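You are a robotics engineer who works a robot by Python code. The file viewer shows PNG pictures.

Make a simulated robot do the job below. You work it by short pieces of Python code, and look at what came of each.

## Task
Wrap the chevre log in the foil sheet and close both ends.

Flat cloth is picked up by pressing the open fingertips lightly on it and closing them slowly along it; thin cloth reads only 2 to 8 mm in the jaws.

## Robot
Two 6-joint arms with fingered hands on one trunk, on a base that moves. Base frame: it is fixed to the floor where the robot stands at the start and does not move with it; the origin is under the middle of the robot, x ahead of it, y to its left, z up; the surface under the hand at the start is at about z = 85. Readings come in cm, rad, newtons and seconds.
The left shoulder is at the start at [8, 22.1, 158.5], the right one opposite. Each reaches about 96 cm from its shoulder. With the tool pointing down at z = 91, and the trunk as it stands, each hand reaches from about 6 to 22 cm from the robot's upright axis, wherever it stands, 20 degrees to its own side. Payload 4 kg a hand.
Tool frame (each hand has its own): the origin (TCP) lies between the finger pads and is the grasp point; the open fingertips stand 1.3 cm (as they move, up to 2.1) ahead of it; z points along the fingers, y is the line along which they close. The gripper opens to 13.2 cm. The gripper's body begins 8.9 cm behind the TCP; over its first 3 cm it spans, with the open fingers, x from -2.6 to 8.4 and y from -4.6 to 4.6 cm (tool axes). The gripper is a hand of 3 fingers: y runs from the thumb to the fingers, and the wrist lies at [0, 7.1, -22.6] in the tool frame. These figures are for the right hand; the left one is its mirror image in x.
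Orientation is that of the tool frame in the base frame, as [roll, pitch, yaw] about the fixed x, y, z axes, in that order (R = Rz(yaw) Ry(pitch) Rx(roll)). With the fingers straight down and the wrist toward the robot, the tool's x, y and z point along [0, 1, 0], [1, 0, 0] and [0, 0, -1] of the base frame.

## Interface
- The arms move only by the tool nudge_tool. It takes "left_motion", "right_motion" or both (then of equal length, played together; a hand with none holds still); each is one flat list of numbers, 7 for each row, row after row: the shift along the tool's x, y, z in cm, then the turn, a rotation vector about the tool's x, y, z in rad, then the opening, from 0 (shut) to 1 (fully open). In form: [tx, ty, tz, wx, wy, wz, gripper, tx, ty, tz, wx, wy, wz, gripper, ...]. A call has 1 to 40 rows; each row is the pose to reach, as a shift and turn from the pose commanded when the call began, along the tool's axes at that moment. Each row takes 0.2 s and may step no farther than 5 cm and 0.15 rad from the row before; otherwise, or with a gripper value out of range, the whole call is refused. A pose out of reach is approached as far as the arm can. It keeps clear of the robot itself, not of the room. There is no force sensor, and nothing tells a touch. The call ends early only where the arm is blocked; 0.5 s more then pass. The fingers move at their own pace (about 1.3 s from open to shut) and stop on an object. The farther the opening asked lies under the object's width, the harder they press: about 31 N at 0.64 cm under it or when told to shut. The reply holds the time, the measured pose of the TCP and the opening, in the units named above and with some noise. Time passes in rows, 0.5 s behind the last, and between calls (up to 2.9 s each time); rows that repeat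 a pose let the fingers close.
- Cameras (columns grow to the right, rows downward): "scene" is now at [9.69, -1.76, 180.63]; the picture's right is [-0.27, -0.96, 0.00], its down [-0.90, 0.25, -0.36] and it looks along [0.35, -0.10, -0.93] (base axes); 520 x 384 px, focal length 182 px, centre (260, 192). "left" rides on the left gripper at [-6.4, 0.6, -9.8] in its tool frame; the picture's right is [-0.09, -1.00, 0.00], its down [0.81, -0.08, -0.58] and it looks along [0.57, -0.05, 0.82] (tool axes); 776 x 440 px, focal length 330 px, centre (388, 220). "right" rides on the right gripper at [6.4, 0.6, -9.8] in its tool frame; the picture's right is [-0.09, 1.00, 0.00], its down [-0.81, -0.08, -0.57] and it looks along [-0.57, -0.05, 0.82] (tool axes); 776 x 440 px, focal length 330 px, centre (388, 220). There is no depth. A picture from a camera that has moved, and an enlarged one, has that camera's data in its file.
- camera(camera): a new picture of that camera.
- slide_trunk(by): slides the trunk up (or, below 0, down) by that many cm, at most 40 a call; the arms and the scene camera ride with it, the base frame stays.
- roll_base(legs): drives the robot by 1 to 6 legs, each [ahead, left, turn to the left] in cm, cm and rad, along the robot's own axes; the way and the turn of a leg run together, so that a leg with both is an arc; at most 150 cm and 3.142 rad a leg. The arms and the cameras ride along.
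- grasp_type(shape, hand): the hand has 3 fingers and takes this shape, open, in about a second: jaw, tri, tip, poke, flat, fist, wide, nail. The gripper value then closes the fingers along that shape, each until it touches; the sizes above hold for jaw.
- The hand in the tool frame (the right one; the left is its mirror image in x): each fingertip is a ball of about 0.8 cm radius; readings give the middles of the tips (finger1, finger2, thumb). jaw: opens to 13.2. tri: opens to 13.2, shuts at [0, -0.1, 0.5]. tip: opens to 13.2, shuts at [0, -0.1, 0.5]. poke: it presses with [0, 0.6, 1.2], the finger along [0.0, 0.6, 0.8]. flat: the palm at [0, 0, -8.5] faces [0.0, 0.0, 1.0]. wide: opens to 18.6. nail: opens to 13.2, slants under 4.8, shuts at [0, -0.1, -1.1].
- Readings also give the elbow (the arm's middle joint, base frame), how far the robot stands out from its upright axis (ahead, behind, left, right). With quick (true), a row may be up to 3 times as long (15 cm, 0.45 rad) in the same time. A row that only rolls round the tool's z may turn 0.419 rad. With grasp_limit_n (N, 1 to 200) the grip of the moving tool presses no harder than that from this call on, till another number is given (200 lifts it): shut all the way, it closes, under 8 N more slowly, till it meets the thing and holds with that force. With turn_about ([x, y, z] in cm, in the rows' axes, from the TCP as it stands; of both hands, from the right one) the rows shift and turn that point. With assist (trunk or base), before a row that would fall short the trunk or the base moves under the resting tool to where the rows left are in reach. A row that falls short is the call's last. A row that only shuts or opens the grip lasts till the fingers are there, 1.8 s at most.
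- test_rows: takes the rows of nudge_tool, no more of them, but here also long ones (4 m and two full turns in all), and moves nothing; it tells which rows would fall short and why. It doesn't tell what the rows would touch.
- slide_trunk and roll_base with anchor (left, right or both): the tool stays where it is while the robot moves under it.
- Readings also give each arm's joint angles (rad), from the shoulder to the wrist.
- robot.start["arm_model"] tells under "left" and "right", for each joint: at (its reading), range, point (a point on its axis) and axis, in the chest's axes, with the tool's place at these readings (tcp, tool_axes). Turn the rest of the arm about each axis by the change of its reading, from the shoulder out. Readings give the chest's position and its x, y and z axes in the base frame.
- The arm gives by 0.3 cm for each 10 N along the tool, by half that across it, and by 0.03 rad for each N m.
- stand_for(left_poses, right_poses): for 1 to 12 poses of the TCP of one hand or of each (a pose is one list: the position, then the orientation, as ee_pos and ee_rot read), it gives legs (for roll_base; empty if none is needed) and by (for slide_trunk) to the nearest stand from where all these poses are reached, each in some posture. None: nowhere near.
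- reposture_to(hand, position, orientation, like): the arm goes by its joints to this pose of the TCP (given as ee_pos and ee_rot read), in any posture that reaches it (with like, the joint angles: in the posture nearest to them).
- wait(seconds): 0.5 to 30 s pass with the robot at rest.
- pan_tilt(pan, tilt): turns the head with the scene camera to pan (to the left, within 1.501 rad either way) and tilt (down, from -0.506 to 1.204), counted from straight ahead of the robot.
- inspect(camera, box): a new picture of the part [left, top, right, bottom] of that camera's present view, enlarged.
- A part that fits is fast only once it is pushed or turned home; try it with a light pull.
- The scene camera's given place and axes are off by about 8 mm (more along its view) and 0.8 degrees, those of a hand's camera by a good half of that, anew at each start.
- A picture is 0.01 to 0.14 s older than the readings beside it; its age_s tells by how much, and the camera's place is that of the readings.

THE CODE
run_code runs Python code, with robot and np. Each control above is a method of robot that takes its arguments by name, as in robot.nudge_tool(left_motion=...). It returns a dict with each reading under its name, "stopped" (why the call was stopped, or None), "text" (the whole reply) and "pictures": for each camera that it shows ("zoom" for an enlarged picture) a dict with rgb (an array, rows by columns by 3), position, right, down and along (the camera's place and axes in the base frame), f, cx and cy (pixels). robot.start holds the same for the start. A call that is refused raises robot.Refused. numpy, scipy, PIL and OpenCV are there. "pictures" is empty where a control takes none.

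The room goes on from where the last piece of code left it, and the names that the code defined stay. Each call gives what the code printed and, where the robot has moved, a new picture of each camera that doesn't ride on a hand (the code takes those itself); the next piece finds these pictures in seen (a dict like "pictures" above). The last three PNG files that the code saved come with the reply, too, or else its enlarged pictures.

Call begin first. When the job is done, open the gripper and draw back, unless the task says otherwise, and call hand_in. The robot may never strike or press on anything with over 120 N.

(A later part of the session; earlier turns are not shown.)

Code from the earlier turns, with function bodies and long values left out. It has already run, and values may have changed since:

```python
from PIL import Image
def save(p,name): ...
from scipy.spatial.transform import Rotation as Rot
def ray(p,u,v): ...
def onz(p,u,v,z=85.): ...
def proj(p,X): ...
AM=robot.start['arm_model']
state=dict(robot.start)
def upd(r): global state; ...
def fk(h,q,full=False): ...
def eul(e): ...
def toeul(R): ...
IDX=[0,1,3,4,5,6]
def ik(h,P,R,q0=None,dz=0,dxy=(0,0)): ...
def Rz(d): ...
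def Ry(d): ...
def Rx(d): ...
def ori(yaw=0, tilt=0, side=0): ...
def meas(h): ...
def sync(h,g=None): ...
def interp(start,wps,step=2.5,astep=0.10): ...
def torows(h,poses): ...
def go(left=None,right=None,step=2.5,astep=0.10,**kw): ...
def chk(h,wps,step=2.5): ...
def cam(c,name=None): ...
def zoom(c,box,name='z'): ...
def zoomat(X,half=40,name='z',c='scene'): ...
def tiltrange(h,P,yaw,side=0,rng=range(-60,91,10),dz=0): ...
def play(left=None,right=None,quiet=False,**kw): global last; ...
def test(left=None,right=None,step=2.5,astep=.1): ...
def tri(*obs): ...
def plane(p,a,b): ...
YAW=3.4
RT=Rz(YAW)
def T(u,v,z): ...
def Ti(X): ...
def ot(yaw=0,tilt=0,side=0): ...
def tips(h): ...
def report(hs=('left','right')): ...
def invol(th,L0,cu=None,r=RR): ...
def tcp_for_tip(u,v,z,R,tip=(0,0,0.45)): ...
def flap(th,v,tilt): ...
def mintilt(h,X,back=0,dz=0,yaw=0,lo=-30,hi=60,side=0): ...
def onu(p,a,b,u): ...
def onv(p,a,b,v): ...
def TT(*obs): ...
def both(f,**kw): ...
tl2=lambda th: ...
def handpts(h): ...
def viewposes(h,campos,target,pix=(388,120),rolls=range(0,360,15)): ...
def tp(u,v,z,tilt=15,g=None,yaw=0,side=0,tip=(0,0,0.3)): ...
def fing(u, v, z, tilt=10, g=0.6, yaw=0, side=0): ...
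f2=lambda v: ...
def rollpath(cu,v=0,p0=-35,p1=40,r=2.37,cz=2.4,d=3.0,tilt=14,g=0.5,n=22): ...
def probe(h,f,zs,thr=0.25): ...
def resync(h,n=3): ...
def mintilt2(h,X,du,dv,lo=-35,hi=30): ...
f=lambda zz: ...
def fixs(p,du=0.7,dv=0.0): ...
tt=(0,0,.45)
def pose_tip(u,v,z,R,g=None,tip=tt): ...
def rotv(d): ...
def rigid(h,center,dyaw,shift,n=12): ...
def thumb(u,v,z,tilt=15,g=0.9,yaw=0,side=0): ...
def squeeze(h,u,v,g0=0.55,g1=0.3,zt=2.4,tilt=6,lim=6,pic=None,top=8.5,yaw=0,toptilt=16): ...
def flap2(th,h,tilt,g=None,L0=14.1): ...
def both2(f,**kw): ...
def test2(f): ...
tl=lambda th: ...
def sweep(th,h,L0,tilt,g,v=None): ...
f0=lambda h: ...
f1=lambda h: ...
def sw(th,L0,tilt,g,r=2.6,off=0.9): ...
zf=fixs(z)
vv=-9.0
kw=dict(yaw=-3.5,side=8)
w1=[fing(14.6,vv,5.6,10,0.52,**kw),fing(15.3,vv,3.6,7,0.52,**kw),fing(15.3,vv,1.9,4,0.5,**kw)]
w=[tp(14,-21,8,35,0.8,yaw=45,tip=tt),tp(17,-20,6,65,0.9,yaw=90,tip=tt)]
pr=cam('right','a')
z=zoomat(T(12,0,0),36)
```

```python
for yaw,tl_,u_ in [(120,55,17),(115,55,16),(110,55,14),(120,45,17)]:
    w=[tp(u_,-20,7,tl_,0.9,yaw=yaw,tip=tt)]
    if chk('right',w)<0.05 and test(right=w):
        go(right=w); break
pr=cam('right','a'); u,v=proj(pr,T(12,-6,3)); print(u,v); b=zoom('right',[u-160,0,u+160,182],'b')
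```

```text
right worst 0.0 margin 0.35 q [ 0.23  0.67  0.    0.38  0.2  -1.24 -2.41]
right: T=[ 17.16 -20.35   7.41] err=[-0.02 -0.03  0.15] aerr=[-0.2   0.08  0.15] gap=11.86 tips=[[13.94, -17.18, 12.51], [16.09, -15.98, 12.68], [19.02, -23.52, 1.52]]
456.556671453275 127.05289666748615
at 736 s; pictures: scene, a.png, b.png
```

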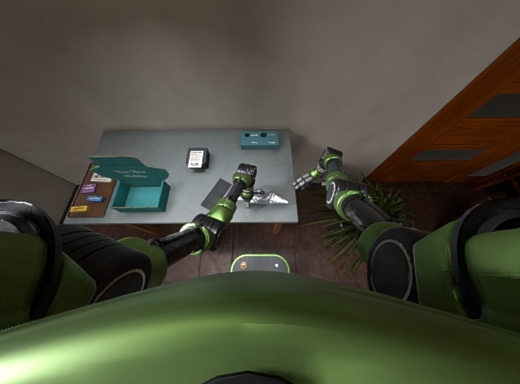

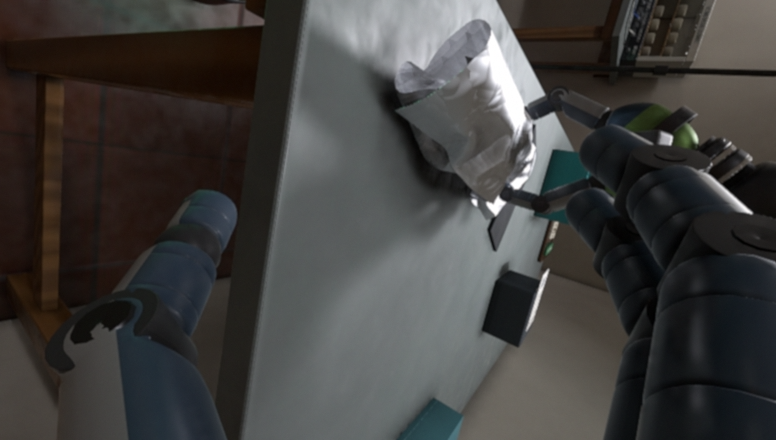

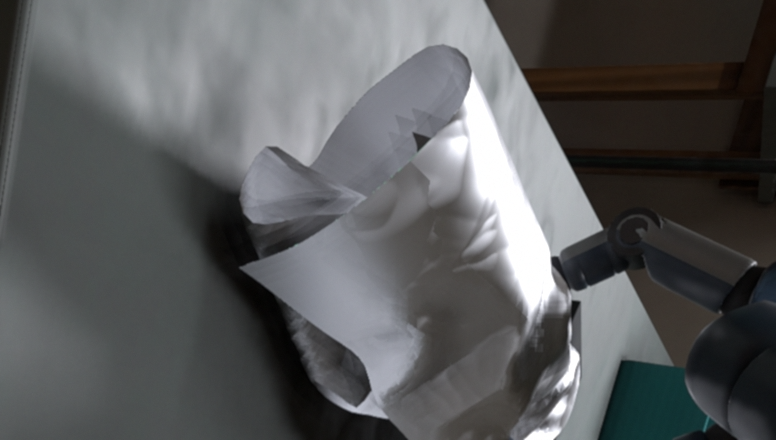

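```python
zf=fixs(z); print('flare',TT((pr,493,202),(zf,290,110)),'corner',TT((pr,397,110),(zf,405,178)),'fin top',TT((pr,482,20),(zf,440,210)))
wl=[tp(12.4,7.5,2.3,8,0.4,yaw=-3.5,side=-20,tip=tt)]
kw=dict(yaw=-3.5,side=22)
vv=-2.6
w=[tp(14,-20,11,35,0.7,yaw=50,tip=tt),tp(10,-12,12,24,0.6,yaw=0,side=15,tip=tt),fing(14.6,vv,10,18,0.55,**kw)]
w1=[fing(15,vv,6.5,14,0.55,**kw),fing(16.1,vv,4.4,10,0.55,**kw),fing(16.3,vv,2.3,6,0.55,**kw)]
chk('left',wl); chk('right',w+w1); assert test(left=wl)
go(left=[(None,None,0.4,3)],quiet=True); go(left=wl,astep=0.05); go(left=[(None,None,0.32,3),(None,None,0.32,3)],grasp_limit_n=7)
print(test(right=w+w1))
```

```text
flare (array([17.11, -2.16,  6.12]), [0.04, 0.04]) corner (array([ 12.84, -11.4 ,   1.35]), [0.68, 0.68]) fin top (array([  8.35, -13.18,   6.43]), [0.63, 0.63])
left worst 0.0 margin 0.19 q [-0.19  0.27  0.    1.    0.38 -1.8   0.01]
right worst 0.0 margin 0.09 q [-0.2   0.27  0.    0.97  0.47 -1.76  0.11]
left: T=[12.2   7.72  2.91] err=[-0.15  0.06  0.19] aerr=[0.   0.   0.05] gap=5.36 tips=[[15.49, 6.39, 3.35], [15.73, 8.6, 2.48], [8.7, 7.69, 2.07]]
left: T=[12.2   7.71  2.89] err=[-0.15  0.05  0.17] aerr=[0.   0.   0.05] gap=4.68 tips=[[15.13, 6.3, 3.27], [15.66, 8.62, 2.5], [9.07, 7.68, 2.08]]
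True
at 742 s; pictures: scene
```

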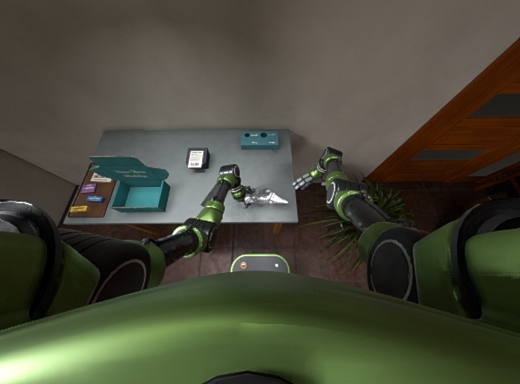

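```python
w=[tp(14,-20,11,35,0.7,yaw=50,tip=tt),tp(10,-12,12,24,0.6,yaw=0,side=15,tip=tt),fing(13.8,vv,10,18,0.55,**kw)]
w1=[fing(14.0,vv,6.3,14,0.55,**kw),fing(15.4,vv,4.8,10,0.55,**kw),fing(16.0,vv,2.9,7,0.55,**kw)]
assert test(right=w+w1)
go(right=w,quiet=True); pr=cam('right','c'); go(right=w1,step=0.4); pr=cam('right','a')
go(right=[tp(11.8,vv,2.5,7,0.3,tip=tt,**kw)+(6,),(None,None,None,4)],grasp_limit_n=7); pr=cam('right','b'); z=zoomat(T(12,0,0),36)
```

```text
right: T=[11.49 -2.2   2.89] err=[-0.06  0.12  0.03] aerr=[-0.23 -0.06 -0.15] gap=7.23 tips=[[16.07, -1.38, 3.41], [15.94, -3.64, 2.48], [6.96, -1.49, 2.08]]
right: T=[11.69 -2.67  2.97] err=[-0.04  0.1   0.06] aerr=[-0.   -0.08  0.02] gap=4.63 tips=[[14.78, -1.7, 3.33], [14.93, -3.9, 2.39], [8.77, -2.24, 2.24]]
at 760 s; pictures: scene, a.png, b.png, z.png
```

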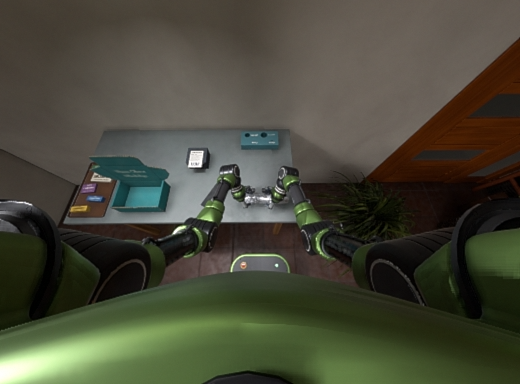

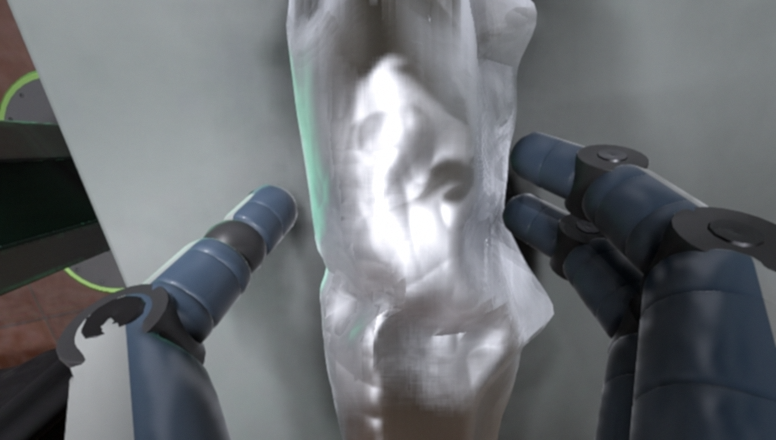

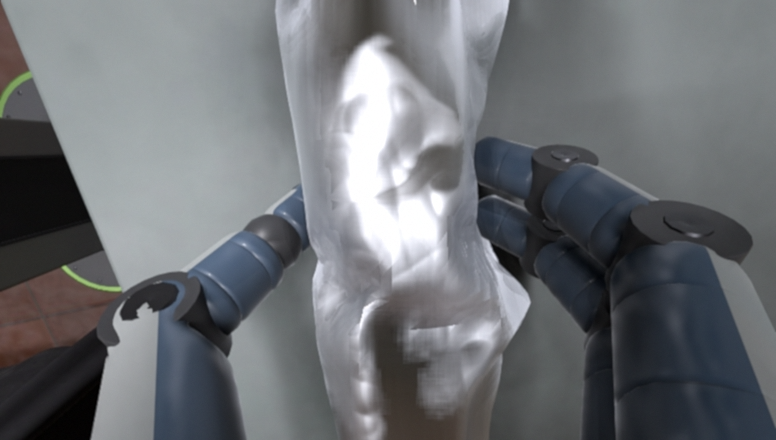

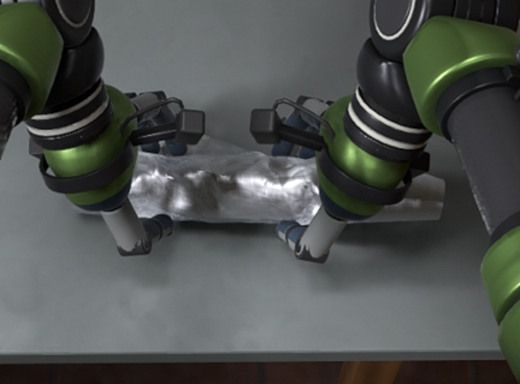

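```python
go(left=[(None,None,0.55,4),(None,None,0.55,2)],quiet=True)
w=[tp(12.4,9,6,12,0.55,yaw=-3.5,side=-15,tip=tt),tp(13.2,11,10,18,0.7,yaw=-3.5,side=-10,tip=tt)]
assert test(left=w); go(left=w,step=1,quiet=True); pl=cam('left','a')
w=[tp(12,24,13,30,0.7,yaw=-20,tip=tt)]
assert test(left=w); go(left=w,quiet=True); z=zoomat(T(12,3,0),32)
```

```text
at 770 s; pictures: scene, a.png, z.png
```

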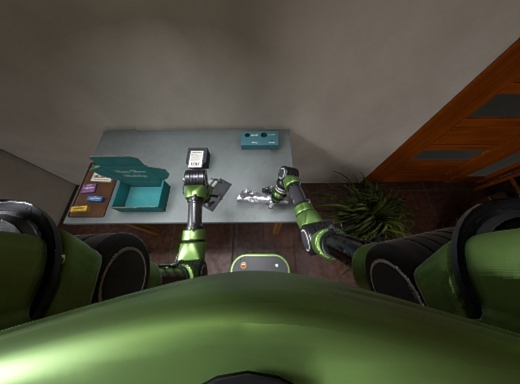

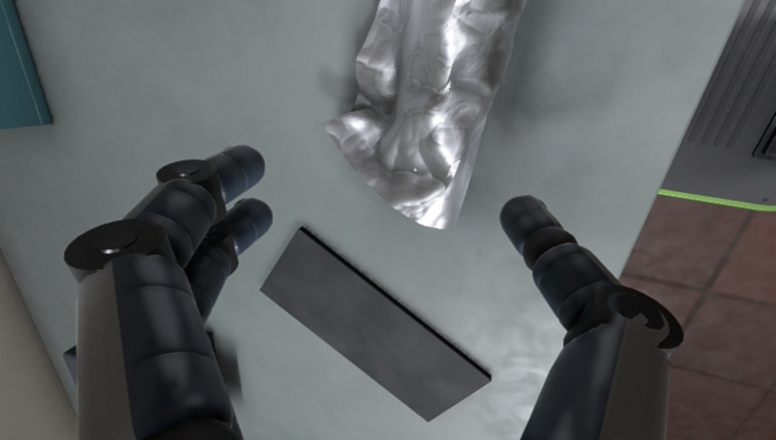

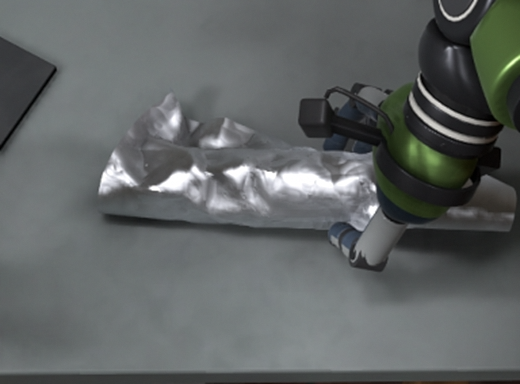

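```python
w=[tp(14,24,12,40,0.7,yaw=-70,tip=tt),tp(17,23,8.5,58,0.7,yaw=-118,tip=tt)]
chk('left',w); assert test(left=w); go(left=w); pl2=cam('left','a')
u,v=proj(pl2,T(12,11,3)); b=zoom('left',[u-140,max(0,v-80),u+140,max(0,v-80)+160],'b')
Image.fromarray(np.rot90(b['rgb'],-1).astype(np.uint8)).save('b.png')
```

```text
left worst 0.0 margin 0.18 q [ 0.24  0.62  0.    0.5   0.24 -1.34 -2.38]
left: T=[17.06 23.53  8.83] err=[-0.12  0.19  0.09] aerr=[-0.01  0.14  0.13] gap=9.15 tips=[[14.47, 21.17, 13.12], [16.54, 20.13, 13.15], [18.19, 25.83, 3.95]]
at 778 s; pictures: scene, a.png, b.png
```

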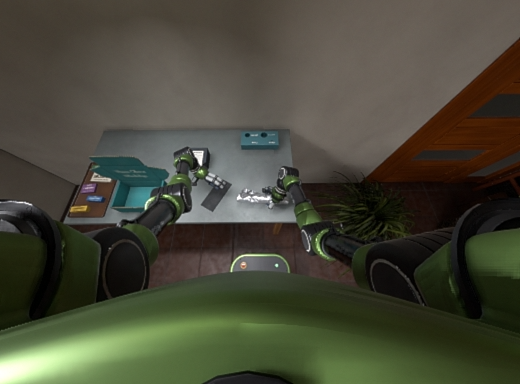

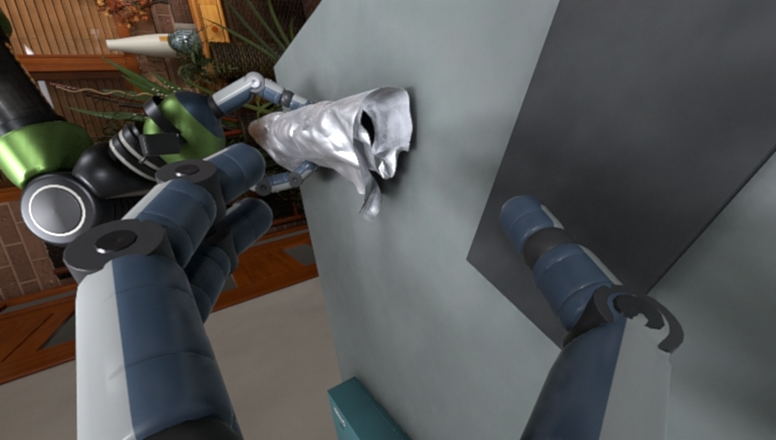

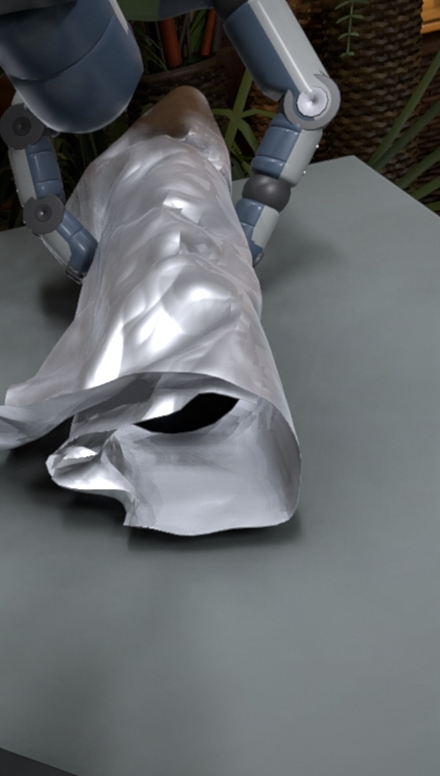

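```python
zf=fixs(z)
print('rim near top',TT((pl2,381,88),(zf,99,190)),'corner',TT((pl2,370,220),(pl,323,124),(zf,170,93)))
print('rim bottom', Ti(onz(pl2,409,92,85.3)),Ti(onz(pl2,410,150,85.3)))
kwl=dict(yaw=-3.5,side=-5)
w=[tp(14,24,12,40,0.7,yaw=-70,tip=tt),tp(13,14,10,20,0.7,tip=tt,**kwl),tp(13.2,12.2,7,10,0.7,tip=tt,**kwl)]
w1=[tp(13.2,12.2,2.2,5,0.7,tip=tt,**kwl)]
chk('left',w+w1); assert test(left=w+w1)
go(left=w,quiet=True); go(left=w1,step=0.8); pl=cam('left','a')
go(left=[tp(12.8,12.2,2.2,5,0.3,tip=tt,**kwl)+(5,),tp(12.8,12.2,2.2,5,0,tip=tt,**kwl)+(6,),(None,None,0,5)],grasp_limit_n=20); pl=cam('left','b'); z=zoomat(T(12,3,0),32)
```

```text
rim near top (array([11.37, 14.53,  3.13]), [0.48, 0.48]) corner (array([19.57,  9.91,  2.82]), [0.52, 0.24, 0.31])
rim bottom [11.14 13.92  0.3 ] [15.05 13.02  0.3 ]
left worst 0.0 margin 0.02 q [-0.21  0.33  0.    0.94  0.17 -1.86  0.13]
left: T=[13.01 12.36  2.99] err=[-0.16  0.12  0.34] aerr=[0.08 0.09 0.1 ] gap=9.15 tips=[[18.33, 10.85, 3.02], [18.47, 13.16, 2.89], [7.56, 12.55, 2.12]]
left: T=[12.64 12.33  2.81] err=[-0.12  0.09  0.16] aerr=[0.08 0.09 0.1 ] gap=0.5 tips=[[13.39, 11.07, 2.64], [13.28, 13.55, 2.43], [12.47, 12.36, 2.75]]
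at 791 s; pictures: scene, a.png, b.png, z.png
```

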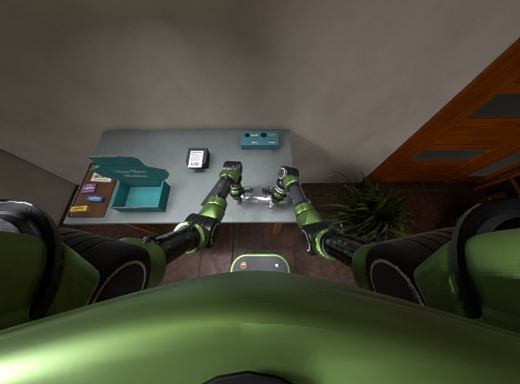

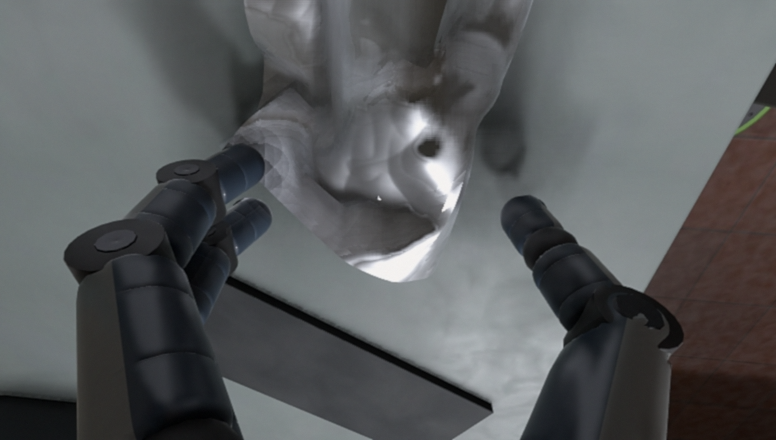

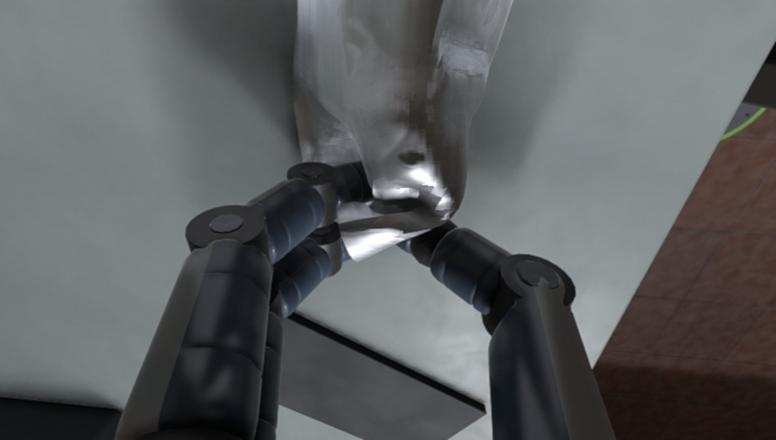

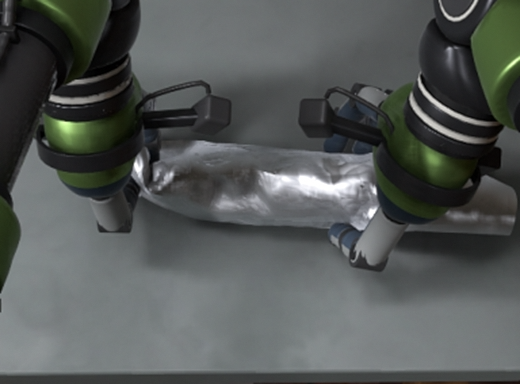

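```python
go(left=[(None,None,0.38,5),(None,None,0.38,2)],quiet=True); pl=cam('left','c')
go(left=[tp(12.6,11.7,4.2,8,0.38,tip=tt,**kwl)],step=0.6,quiet=True)
go(left=[(None,None,0,7),(None,None,0,5)],grasp_limit_n=20); pl=cam('left','a')
go(left=[(None,None,0.35,5),(None,None,0.35,2)],quiet=True)
go(left=[tp(12.6,15,6,12,0.4,tip=tt,**kwl),tp(12.6,18,8,18,0.5,tip=tt,**kwl)],step=0.8,quiet=True)
z=zoomat(T(12,3,0),32)
def endview(h,name='b',pos=None):
    s=1 if h=='left' else -1
    w=[tp(14,24,12,40,0.7,yaw=-70,tip=tt),tp(17,23,8.5,58,0.7,yaw=-118,tip=tt)] if s>0 else [tp(14,-21,10,38,0.7,yaw=60,tip=tt),tp(17,-20,7,55,0.8,yaw=120,tip=tt)]
    assert test(**{h:w}); go(**{h:w},quiet=True); p=robot.camera(camera=h)['pictures'][h]
    u,v=proj(p,T(12,11 if s>0 else -8,3)); b=robot.inspect(camera=h,box=[int(u-110),int(max(0,v-90)),int(u+110),int(max(0,v-90)+180)])['pictures']['zoom']
    Image.fromarray(np.rot90(b['rgb'],-s).astype(np.uint8)).save(name+'.png'); return p
pl2=endview('left')
```

```text
left: T=[12.45 11.89  4.68] err=[-0.09  0.15  0.04] aerr=[ 0.19 -0.01  0.11] gap=0.68 tips=[[13.13, 10.63, 4.63], [13.05, 12.98, 4.35], [12.03, 11.89, 4.59]]
at 811 s; pictures: scene, a.png, z.png, b.png
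```

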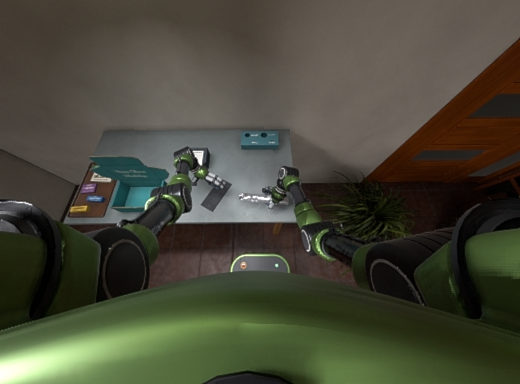

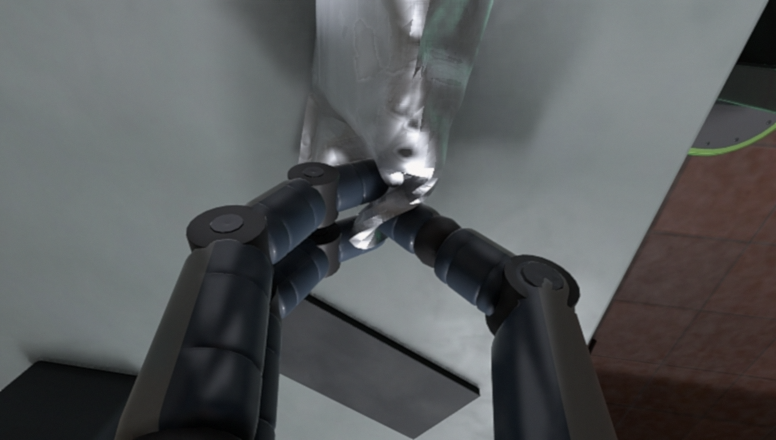

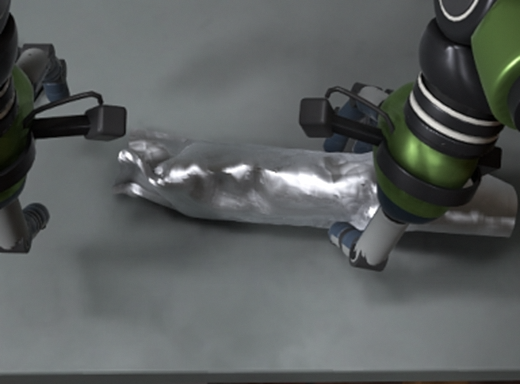

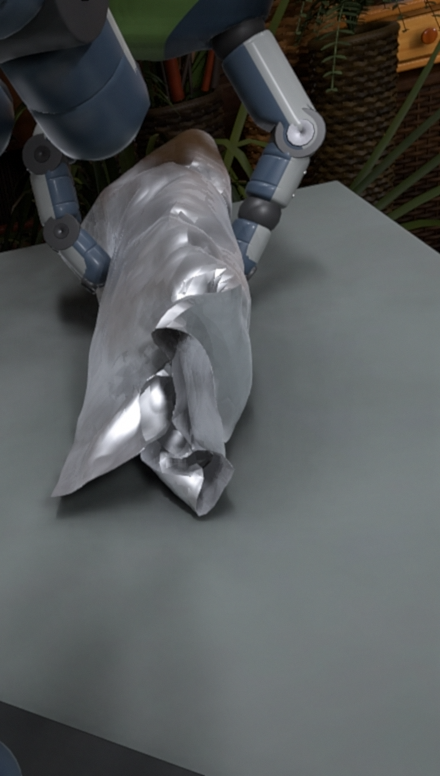

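```python
kwl=dict(yaw=-3.5,side=-20)
w=[tp(14,24,12,40,0.7,yaw=-70,tip=tt),tp(12.8,12,11,20,0.62,tip=tt,**kwl),tp(12.6,8.8,7,12,0.62,tip=tt,**kwl)]
w1=[tp(12.6,7.2,1.95,3,0.62,tip=tt,**kwl)]
chk('left',w+w1); assert test(left=w+w1)
go(left=w,quiet=True); go(left=w1,step=0.7,quiet=True)
go(left=[tp(12.3,7.2,1.95,3,0.3,tip=tt,**kwl)+(6,),(None,None,None,4)],grasp_limit_n=7); pl=cam('left','c')
go(right=[(None,None,0.55,4),(None,None,0.55,2)],quiet=True)
w=[tp(11.8,-4,6.5,12,0.6,tip=tt,**kw),tp(11.3,-8,11,20,0.6,yaw=-3.5,side=12,tip=tt)]
assert test(right=w); go(right=w,step=1,quiet=True); pr=cam('right','a')
pr2=endview('right'); z=zoomat(T(12,0,0),32)
```

```text
left worst 0.0 margin 0.07 q [-0.19  0.37  0.    0.82  0.37 -1.82 -0.01]
left: T=[12.12  7.45  2.49] err=[-0.16  0.1   0.12] aerr=[-0.29 -0.16  0.23] gap=4.62 tips=[[15.31, 6.06, 2.67], [15.63, 8.3, 1.85], [9.16, 7.41, 1.96]]
at 834 s; pictures: scene, a.png, b.png, z.png
```

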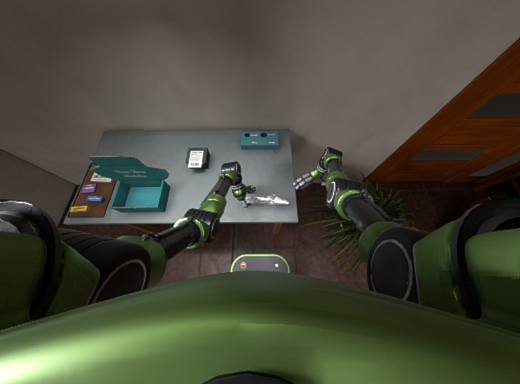

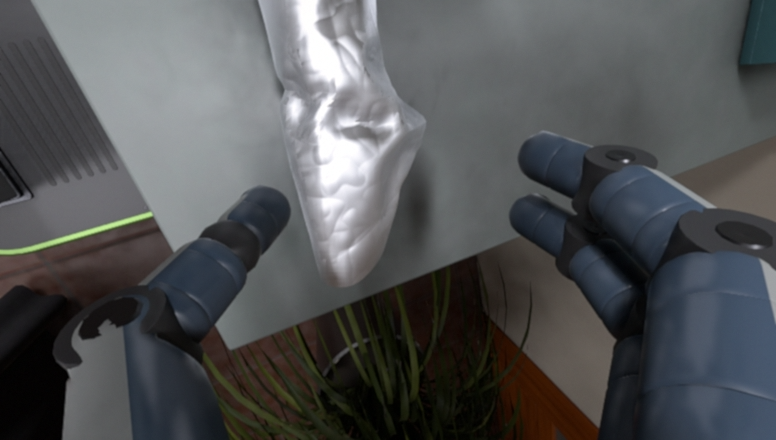

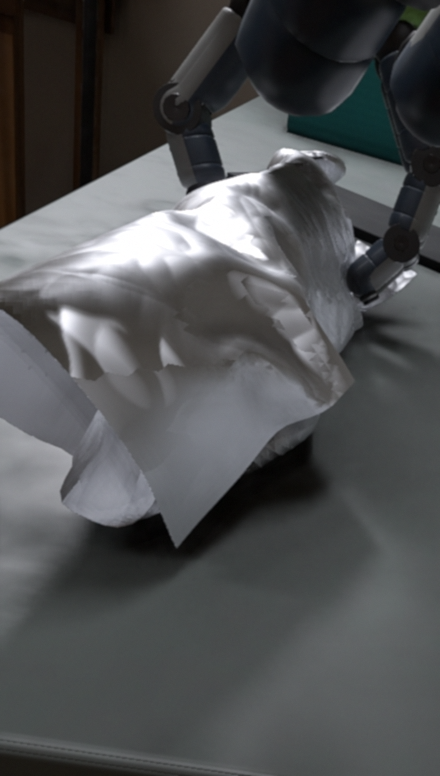

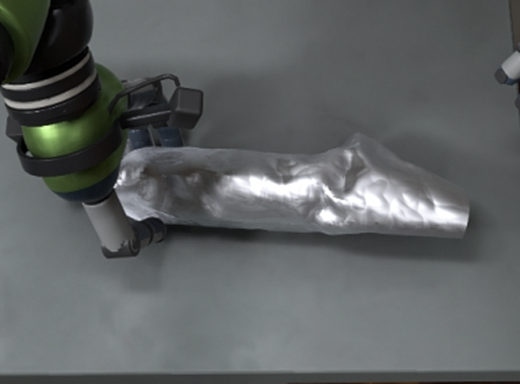

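```python
kw=dict(yaw=-3.5,side=8)
w=[tp(14,-21,10,38,0.7,yaw=60,tip=tt),tp(11,-12,12,22,0.6,tip=tt,**kw),fing(15.2,-5.6,9,15,0.55,**kw)]
w1=[fing(15.6,-5.6,4.5,10,0.55,**kw),fing(15.9,-5.6,2.2,5,0.55,**kw)]
assert test(right=w+w1); go(right=w,quiet=True); go(right=w1,step=0.5,quiet=True)
go(right=[tp(11.6,-5.6,2.0,5,0.3,tip=tt,**kw)+(6,),(None,None,None,4)],grasp_limit_n=7); pr=cam('right','c')
go(right=[(None,None,0.6,4),(None,None,0.6,2)],quiet=True)
go(right=[tp(11.4,-9.0,2.1,5,0.6,tip=tt,**kw)],step=0.6,quiet=True)
go(right=[(None,None,0,8),(None,None,0,5)],grasp_limit_n=20); pr=cam('right','a')
go(right=[(None,None,0.42,5),(None,None,0.42,2)],quiet=True)
go(right=[tp(11.0,-9.0,4.2,8,0.42,tip=tt,**kw)],step=0.6,quiet=True)
go(right=[(None,None,0,7),(None,None,0,5)],grasp_limit_n=20); pr=cam('right','b'); z=zoomat(T(12,0,0),32)
```

```text
right: T=[11.61 -5.6   2.43] err=[ 0.05  0.06 -0.01] aerr=[-0.04 -0.02  0.28] gap=4.79 tips=[[15.05, -4.56, 2.42], [14.93, -6.88, 2.05], [8.53, -5.37, 1.81]]
right: T=[11.26 -8.99  2.53] err=[-0.1   0.07 -0.01] aerr=[-0.04 -0.02  0.17] gap=0.81 tips=[[12.05, -7.74, 2.43], [11.92, -10.15, 2.13], [10.87, -9.01, 2.48]]
right: T=[11.01 -8.95  4.58] err=[ 0.07  0.11 -0.06] aerr=[ 0.25 -0.07  0.05] gap=0.0 tips=[[11.65, -7.78, 4.27], [11.56, -10.11, 3.88], [10.5, -8.86, 4.05]]
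at 865 s; pictures: scene, a.png, b.png, z.png
```

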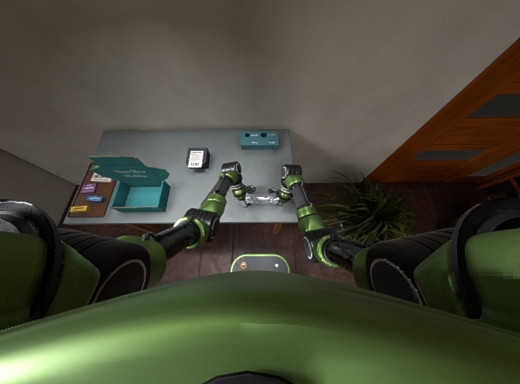

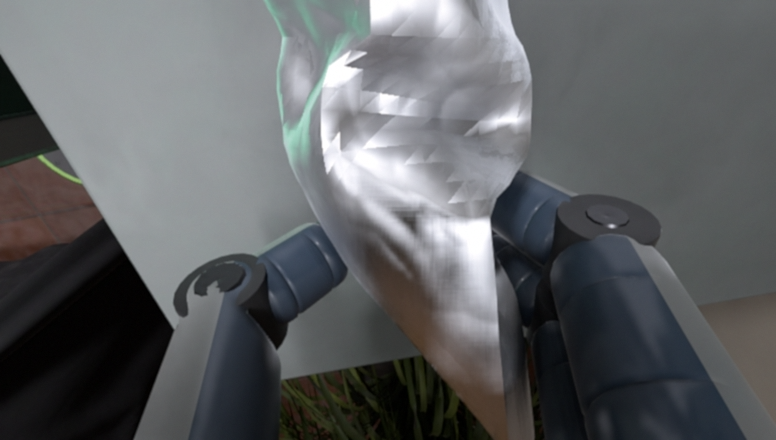

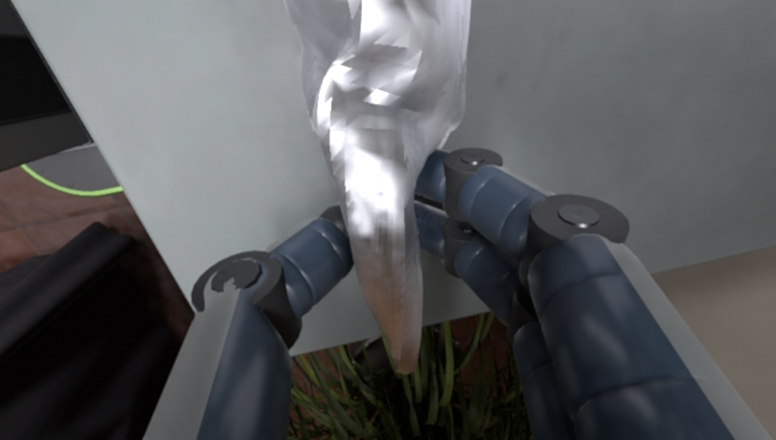

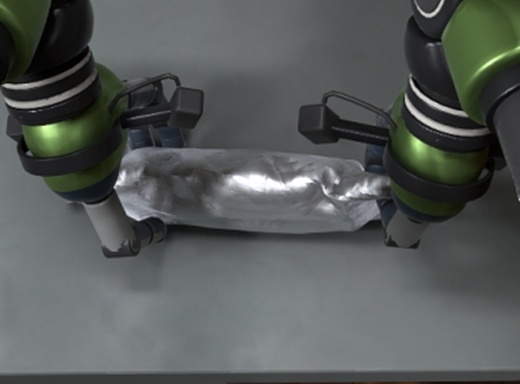

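```python
go(right=[(None,None,0.3,5),(None,None,0.3,2)],quiet=True)
go(right=[tp(11.0,-10.6,5.4,10,0.3,tip=tt,**kw)],step=0.6,quiet=True)
go(right=[(None,None,0,6),(None,None,0,5)],grasp_limit_n=20)
go(right=[(None,None,0.35,5),(None,None,0.35,2)],quiet=True)
go(right=[tp(11,-14,7,14,0.4,tip=tt,**kw),tp(11,-17,9,20,0.5,tip=tt,**kw)],step=0.8,quiet=True); pr=cam('right','c')
def endview(h,name='b',X=None,pose=None,half=130):
    s=1 if h=='left' else -1
    w=[tp(14,24,12,40,0.7,yaw=-70,tip=tt),tp(17,23,8.5,58,0.7,yaw=-118,tip=tt)] if s>0 else [tp(13,-21,10,38,0.7,yaw=60,tip=tt),tp(14.3,-21,5.5,60,0.8,yaw=120,tip=tt)]
    if pose: w=pose
    assert test(**{h:w}); go(**{h:w},quiet=True); p=robot.camera(camera=h)['pictures'][h]
    u,v=proj(p,X if X is not None else T(12,11 if s>0 else -10,3)); v0=max(0,v-half*.75)
    b=robot.inspect(camera=h,box=[int(u-half),int(v0),int(u+half),int(v0+half*1.5)])['pictures']['zoom']
    Image.fromarray(np.rot90(b['rgb'],-s).astype(np.uint8)).save(name+'.png'); return p
pr2=endview('right'); save(pr2,'a.png'); z=zoomat(T(12,0,0),32)
```

```text
right: T=[ 10.95 -10.64   5.92] err=[0.03 0.02 0.08] aerr=[ 0.14  0.1  -0.04] gap=0.55 tips=[[11.64, -9.49, 5.89], [11.51, -11.82, 5.55], [10.5, -10.59, 5.75]]
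at 884 s; pictures: scene, b.png, a.png, z.png
```

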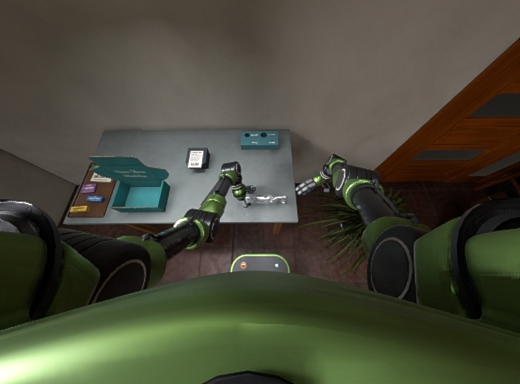

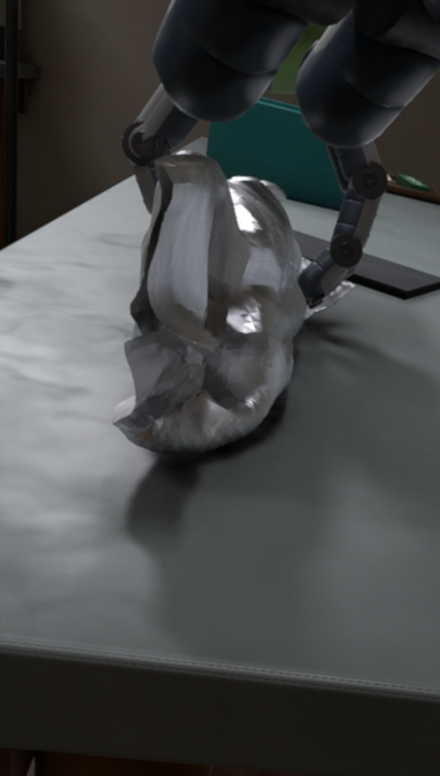

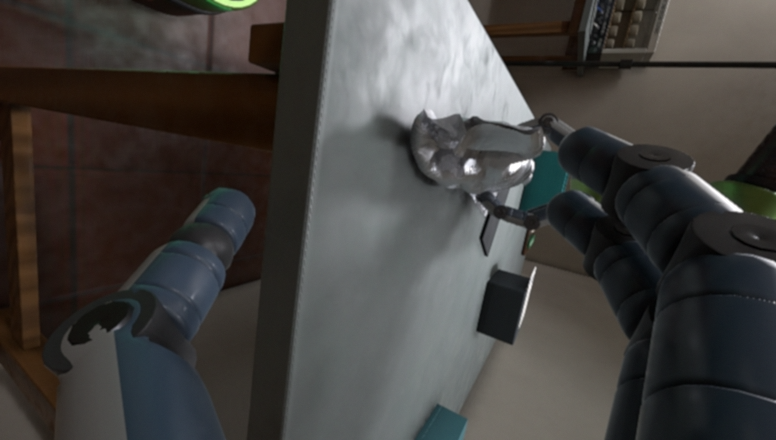

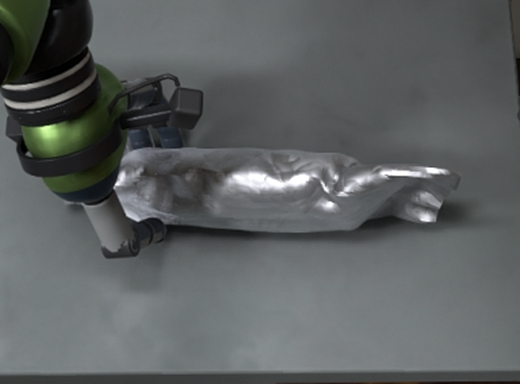

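```python
def rolled(psi,ro,tilt=90):
    R=ot(psi,tilt); a=Rz(YAW+psi)[:,0]
    return Rot.from_rotvec(a*np.radians(ro)).as_matrix()@R
def rollrange(h,X,psi,d,dz):
    best=None
    q0,e=ik(h,X,rolled(psi,0),np.array([0,0,0,1.5,0,-0.8,0.]),dz=dz,dxy=d)
    if e>0.05: return None
    rg=np.array(AM[h]['range'])[IDX]; out=[]; sing=9
    for sg in (-1,1):
        q=q0; last_=0
        for ro in range(15,181,15):
            q2,e=ik(h,X,rolled(psi,sg*ro),q,dz=dz,dxy=d)
            if e>0.05 or np.abs(q2-q).max()>0.75: break
            q=q2; last_=ro; sing=min(sing,abs(q[5]))
        out.append(sg*last_)
    return out,round(sing,2),np.round(q0[[0,1,3,5]],2).tolist()
print(Ti(state['chest position']))
import itertools,time
t0=time.time()
for psi,back,dz in itertools.product((0,30),(8,16),(0,-10)):
    d=-RT[:2,0]*back
    a=np.array([np.cos(np.radians(psi)),np.sin(np.radians(psi))])
    E=np.array([-2.5,-6]); Cc=E+a*11
    hold=[round(ik('left',*tp(Cc[0],Cc[1],2.2,t,yaw=psi+90*s)[:2],np.array([0,.3,0,1,.6*s,-1.4,1.6*s]),dz=dz,dxy=d)[1],1) for s in (1,-1) for t in (0,15)]
    print(psi,back,dz,rollrange('right',T(E[0],E[1],2.3),psi,d,dz),hold)
print(time.time()-t0)
```

```text
[-35.35   1.81  73.4 ]
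0 8 0 ([-60, 15], np.float64(0.48), [-0.92, -0.21, 1.0, -0.67]) [np.float64(0.0), np.float64(0.0), np.float64(2.6), np.float64(0.0)]
0 8 -10 ([-180, 30], np.float64(0.34), [-0.92, -0.41, 1.53, -0.8]) [np.float64(0.0), np.float64(0.0), np.float64(0.0), np.float64(0.0)]
0 16 0 ([-45, 15], np.float64(0.29), [-0.65, -0.06, 0.87, -0.48]) [np.float64(2.4), np.float64(3.6), np.float64(6.8), np.float64(4.2)]
0 16 -10 ([-150, 30], np.float64(0.18), [-0.65, -0.27, 1.44, -0.62]) [np.float64(0.0), np.float64(0.0), np.float64(2.1), np.float64(0.0)]
30 8 0 ([0, 75], np.float64(0.49), [-0.21, -0.29, 1.07, -0.25]) [np.float64(0.0), np.float64(0.0), np.float64(1.3), np.float64(0.0)]
30 8 -10 ([0, 165], np.float64(0.57), [-0.21, -0.49, 1.58, -0.34]) [np.float64(0.0), np.float64(0.0), np.float64(1.4), np.float64(0.0)]
30 16 0 ([0, 60], np.float64(0.51), [-0.14, -0.1, 0.91, -0.3]) [np.float64(0.0), np.float64(0.8), np.float64(5.6), np.float64(1.8)]
30 16 -10 ([-15, 180], np.float64(0.26), [-0.14, -0.31, 1.47, -0.44]) [np.float64(0.0), np.float64(0.0), np.float64(0.9), np.float64(0.0)]
4.254262924194336
at 884 s; pictures: none, as the robot has not moved
```

```python
for psi,back,dz in itertools.product((10,20,30),(10,18),(-18,-25)):
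    d=-RT[:2,0]*back
    a=np.array([np.cos(np.radians(psi)),np.sin(np.radians(psi))])
    E=np.array([-2.5,-6]); Cc=E+a*11
    hold=[float(round(ik('left',*tp(Cc[0],Cc[1],zz,t,yaw=psi+90)[:2],np.array([0,.3,0,1,.6,-1.4,1.6]),dz=dz,dxy=d)[1],1)) for zz in (2.2,9) for t in (-15,0,15)]
    print(psi,back,dz,rollrange('right',T(E[0],E[1],2.3),psi,d,dz),hold)
```

```text
10 10 -18 ([-180, 135], np.float64(0.33), [-0.67, -0.53, 1.86, -0.63]) [0.0, 0.0, 0.0, 0.0, 0.0, 0.0]
10 10 -25 ([-180, 135], np.float64(0.47), [-0.67, -0.57, 2.09, -0.78]) [0.0, 0.0, 0.0, 0.0, 0.0, 0.0]
10 18 -18 ([-165, 135], np.float64(0.46), [-0.46, -0.35, 1.75, -0.58]) [0.0, 0.0, 0.0, 0.0, 0.0, 0.0]
10 18 -25 ([-165, 135], np.float64(0.62), [-0.46, -0.39, 1.98, -0.77]) [0.0, 0.0, 0.0, 0.0, 0.0, 0.0]
20 10 -18 ([-165, 150], np.float64(0.47), [-0.43, -0.55, 1.87, -0.45]) [0.0, 0.0, 0.0, 0.0, 0.0, 0.0]
20 10 -25 ([-165, 150], np.float64(0.64), [-0.43, -0.6, 2.11, -0.64]) [0.0, 0.0, 0.0, 0.0, 0.0, 0.0]
20 18 -18 ([-150, 165], np.float64(0.53), [-0.29, -0.36, 1.76, -0.53]) [0.0, 0.0, 0.0, 0.0, 0.0, 0.0]
20 18 -25 ([-150, 165], np.float64(0.72), [-0.29, -0.4, 1.99, -0.72]) [0.0, 0.0, 0.0, 0.0, 0.0, 0.0]
30 10 -18 ([-135, 165], np.float64(0.4), [-0.19, -0.54, 1.87, -0.54]) [0.0, 0.0, 0.0, 0.0, 0.0, 0.0]
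30 10 -25 ([-135, 180], np.float64(0.56), [-0.19, -0.59, 2.1, -0.71]) [0.0, 0.0, 0.0, 0.0, 0.0, 0.0]
30 18 -18 ([-135, 180], np.float64(0.4), [-0.13, -0.34, 1.74, -0.64]) [0.0, 0.0, 0.0, 0.0, 0.0, 0.0]
30 18 -25 ([-135, 180], np.float64(0.53), [-0.13, -0.37, 1.97, -0.82]) [0.0, 0.0, 0.0, 0.0, 0.0, 0.0]
at 884 s; pictures: none, as the robot has not moved
```

```python
go(left=[(None,None,0.55,4),(None,None,0.55,2)],quiet=True)
w=[tp(12.3,8.5,6.5,12,0.58,tip=tt,**kwl),tp(12,12,11,20,0.58,yaw=-3.5,side=-10,tip=tt)]
assert test(left=w); go(left=w,step=1,quiet=True); pl=cam('left','a')
w=[tp(6,23,13,34,0.6,tip=tt)]; assert test(left=w); go(left=w,quiet=True)
pr2=endview('right',pose=[tp(14.3,-21,5.5,60,0.8,yaw=120,tip=tt)]); z=zoomat(T(12,0,0),28)
```

```text
at 892 s; pictures: scene, a.png, b.png, z.png
```

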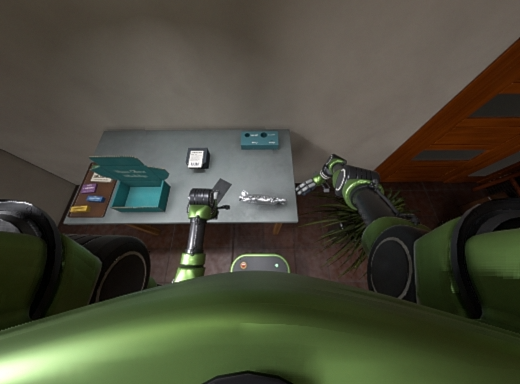

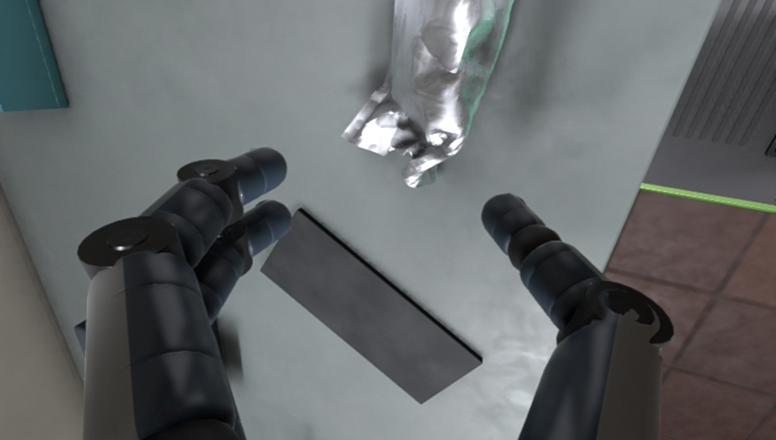

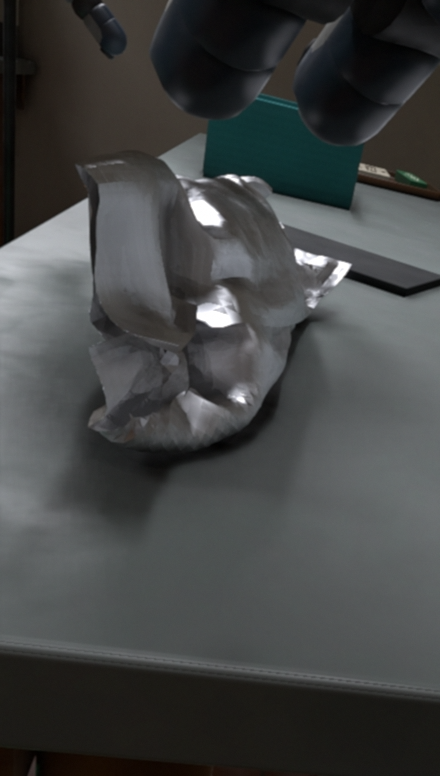

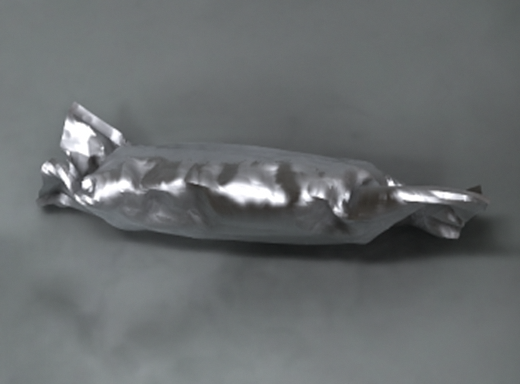

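```python
zf=fixs(z)
eL,eR=Ti(onz(zf,112,187,87.5)),Ti(onz(zf,372,205,87.5)); print(eL,eR,(eL+eR)/2,'fin tips',Ti(onz(zf,490,204,91)),Ti(onz(zf,40,185,89)))
u0,v0=11.9,1.7
PSI=15; A=np.array([np.cos(np.radians(PSI)),np.sin(np.radians(PSI))]); E=np.array([-2.0,-6.0]); C2=E+A*11.4
pre=[tp(13,-21,10,38,0.7,yaw=60,tip=tt),tp(10,-10,12,25,0.6,tip=tt),tp(u0,v0,9,16,0.6,yaw=-4,tip=tt),tp(u0,v0,2.2,5,0.6,yaw=-4,tip=tt)]
rot=[tp(u0,v0,3.2,5,0.28,yaw=-4,tip=tt)]+[tp(u0+(C2[0]-u0)*s,v0+(C2[1]-v0)*s,3.2,5,0.28,yaw=-4+(PSI-90+4)*s,tip=tt) for s in np.linspace(0,1,19)[1:]]+[tp(*C2,2.25,5,0.28,yaw=PSI-90,tip=tt)]
chk('right',pre+rot); assert test(right=pre+rot)
go(right=pre[:3],quiet=True); go(right=pre[3:],step=0.8,quiet=True)
go(right=[(None,None,0.28,5),(None,None,0.28,4)],grasp_limit_n=8); pr=cam('right','a')
go(right=rot,step=0.3); 
go(right=[(None,None,0.42,3),(None,None,0.58,4)],quiet=True)
go(right=[tp(*C2,9,8,0.58,yaw=PSI-90,tip=tt)],step=1,quiet=True); pr=cam('right','b')
```

```text
[12.27  8.95  2.5 ] [11.07 -6.48  2.5 ] [11.67  1.24  2.5 ] fin tips [  9.76 -12.89   6.  ] [11.81 13.06  4.  ]
right worst 17.46 margin 0.0 q [-0.29  0.72  0.    0.03  0.76 -1.05  1.12]
right hand would fall short: row 37, 38, 39, 40 (row 37: joint 6 at its end (1 is at the shoulder); short by 0.3 cm and 2.094 rad; another posture of the arm reaches the last pose; with assist the robot looks for a place from which the rows are in reach)
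right fingertips at the last pose, as now bent (base frame): [[41.2, -21.3, 87.7], [38.9, -22.1, 87.8], [36.5, -10.0, 86.7]]
Traceback (most recent call last):
  File "code137", line 8, in <module>
    chk('right',pre+rot); assert test(right=pre+rot)
                                 ~~~~^^^^^^^^^^^^^^^
AssertionError
at 892 s; pictures: scene
```

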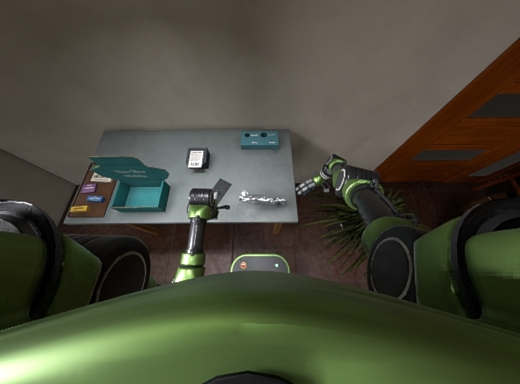

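```python
u0,v0=11.8,1.4
pre=[tp(12,-21,10,38,0.7,yaw=60,tip=tt),tp(9,-10,12,25,0.6,tip=tt),tp(u0,v0,9,16,0.6,yaw=-4,tip=tt),tp(u0,v0,2.2,5,0.6,yaw=-4,tip=tt)]
rot=[tp(u0,v0,3.2,5,0.28,yaw=-4,tip=tt)]+[tp(u0+(C2[0]-u0)*s,v0+(C2[1]-v0)*s,3.2,5,0.28,yaw=-4+(PSI-90+4)*s,tip=tt) for s in np.linspace(0,1,19)[1:]]+[tp(*C2,2.25,5,0.28,yaw=PSI-90,tip=tt)]
assert test(right=pre[:3]); go(right=pre[:3],quiet=True)
chk('right',pre[3:]+rot); assert test(right=pre[3:]+rot)
go(right=pre[3:],step=0.8,quiet=True)
go(right=[(None,None,0.28,5),(None,None,0.28,4)],grasp_limit_n=8); pr=cam('right','a')
go(right=rot,step=0.3); 
go(right=[(None,None,0.42,3),(None,None,0.58,4)],quiet=True)
go(right=[tp(*C2,9,8,0.58,yaw=PSI-90,tip=tt)],step=1,quiet=True); pr=cam('right','b')
```

```text
right worst 0.0 margin 0.14 q [-0.31  0.11  0.    1.25  0.63 -1.37  1.48]
right: T=[12.22  1.43  2.6 ] err=[ 0.46  0.03 -0.05] aerr=[-0.81 -0.07 -1.45] gap=4.56 tips=[[15.48, 2.34, 2.23], [15.23, -0.08, 2.42], [9.0, 1.75, 1.91]]
right: T=[ 9.5  -2.76  3.05] err=[0.5  0.25 0.35] aerr=[-0.71 -0.06 -1.67] gap=4.56 tips=[[11.42, -5.56, 2.73], [9.05, -6.1, 2.88], [8.84, 0.3, 2.32]]
at 915 s; pictures: scene, a.png, b.png
```

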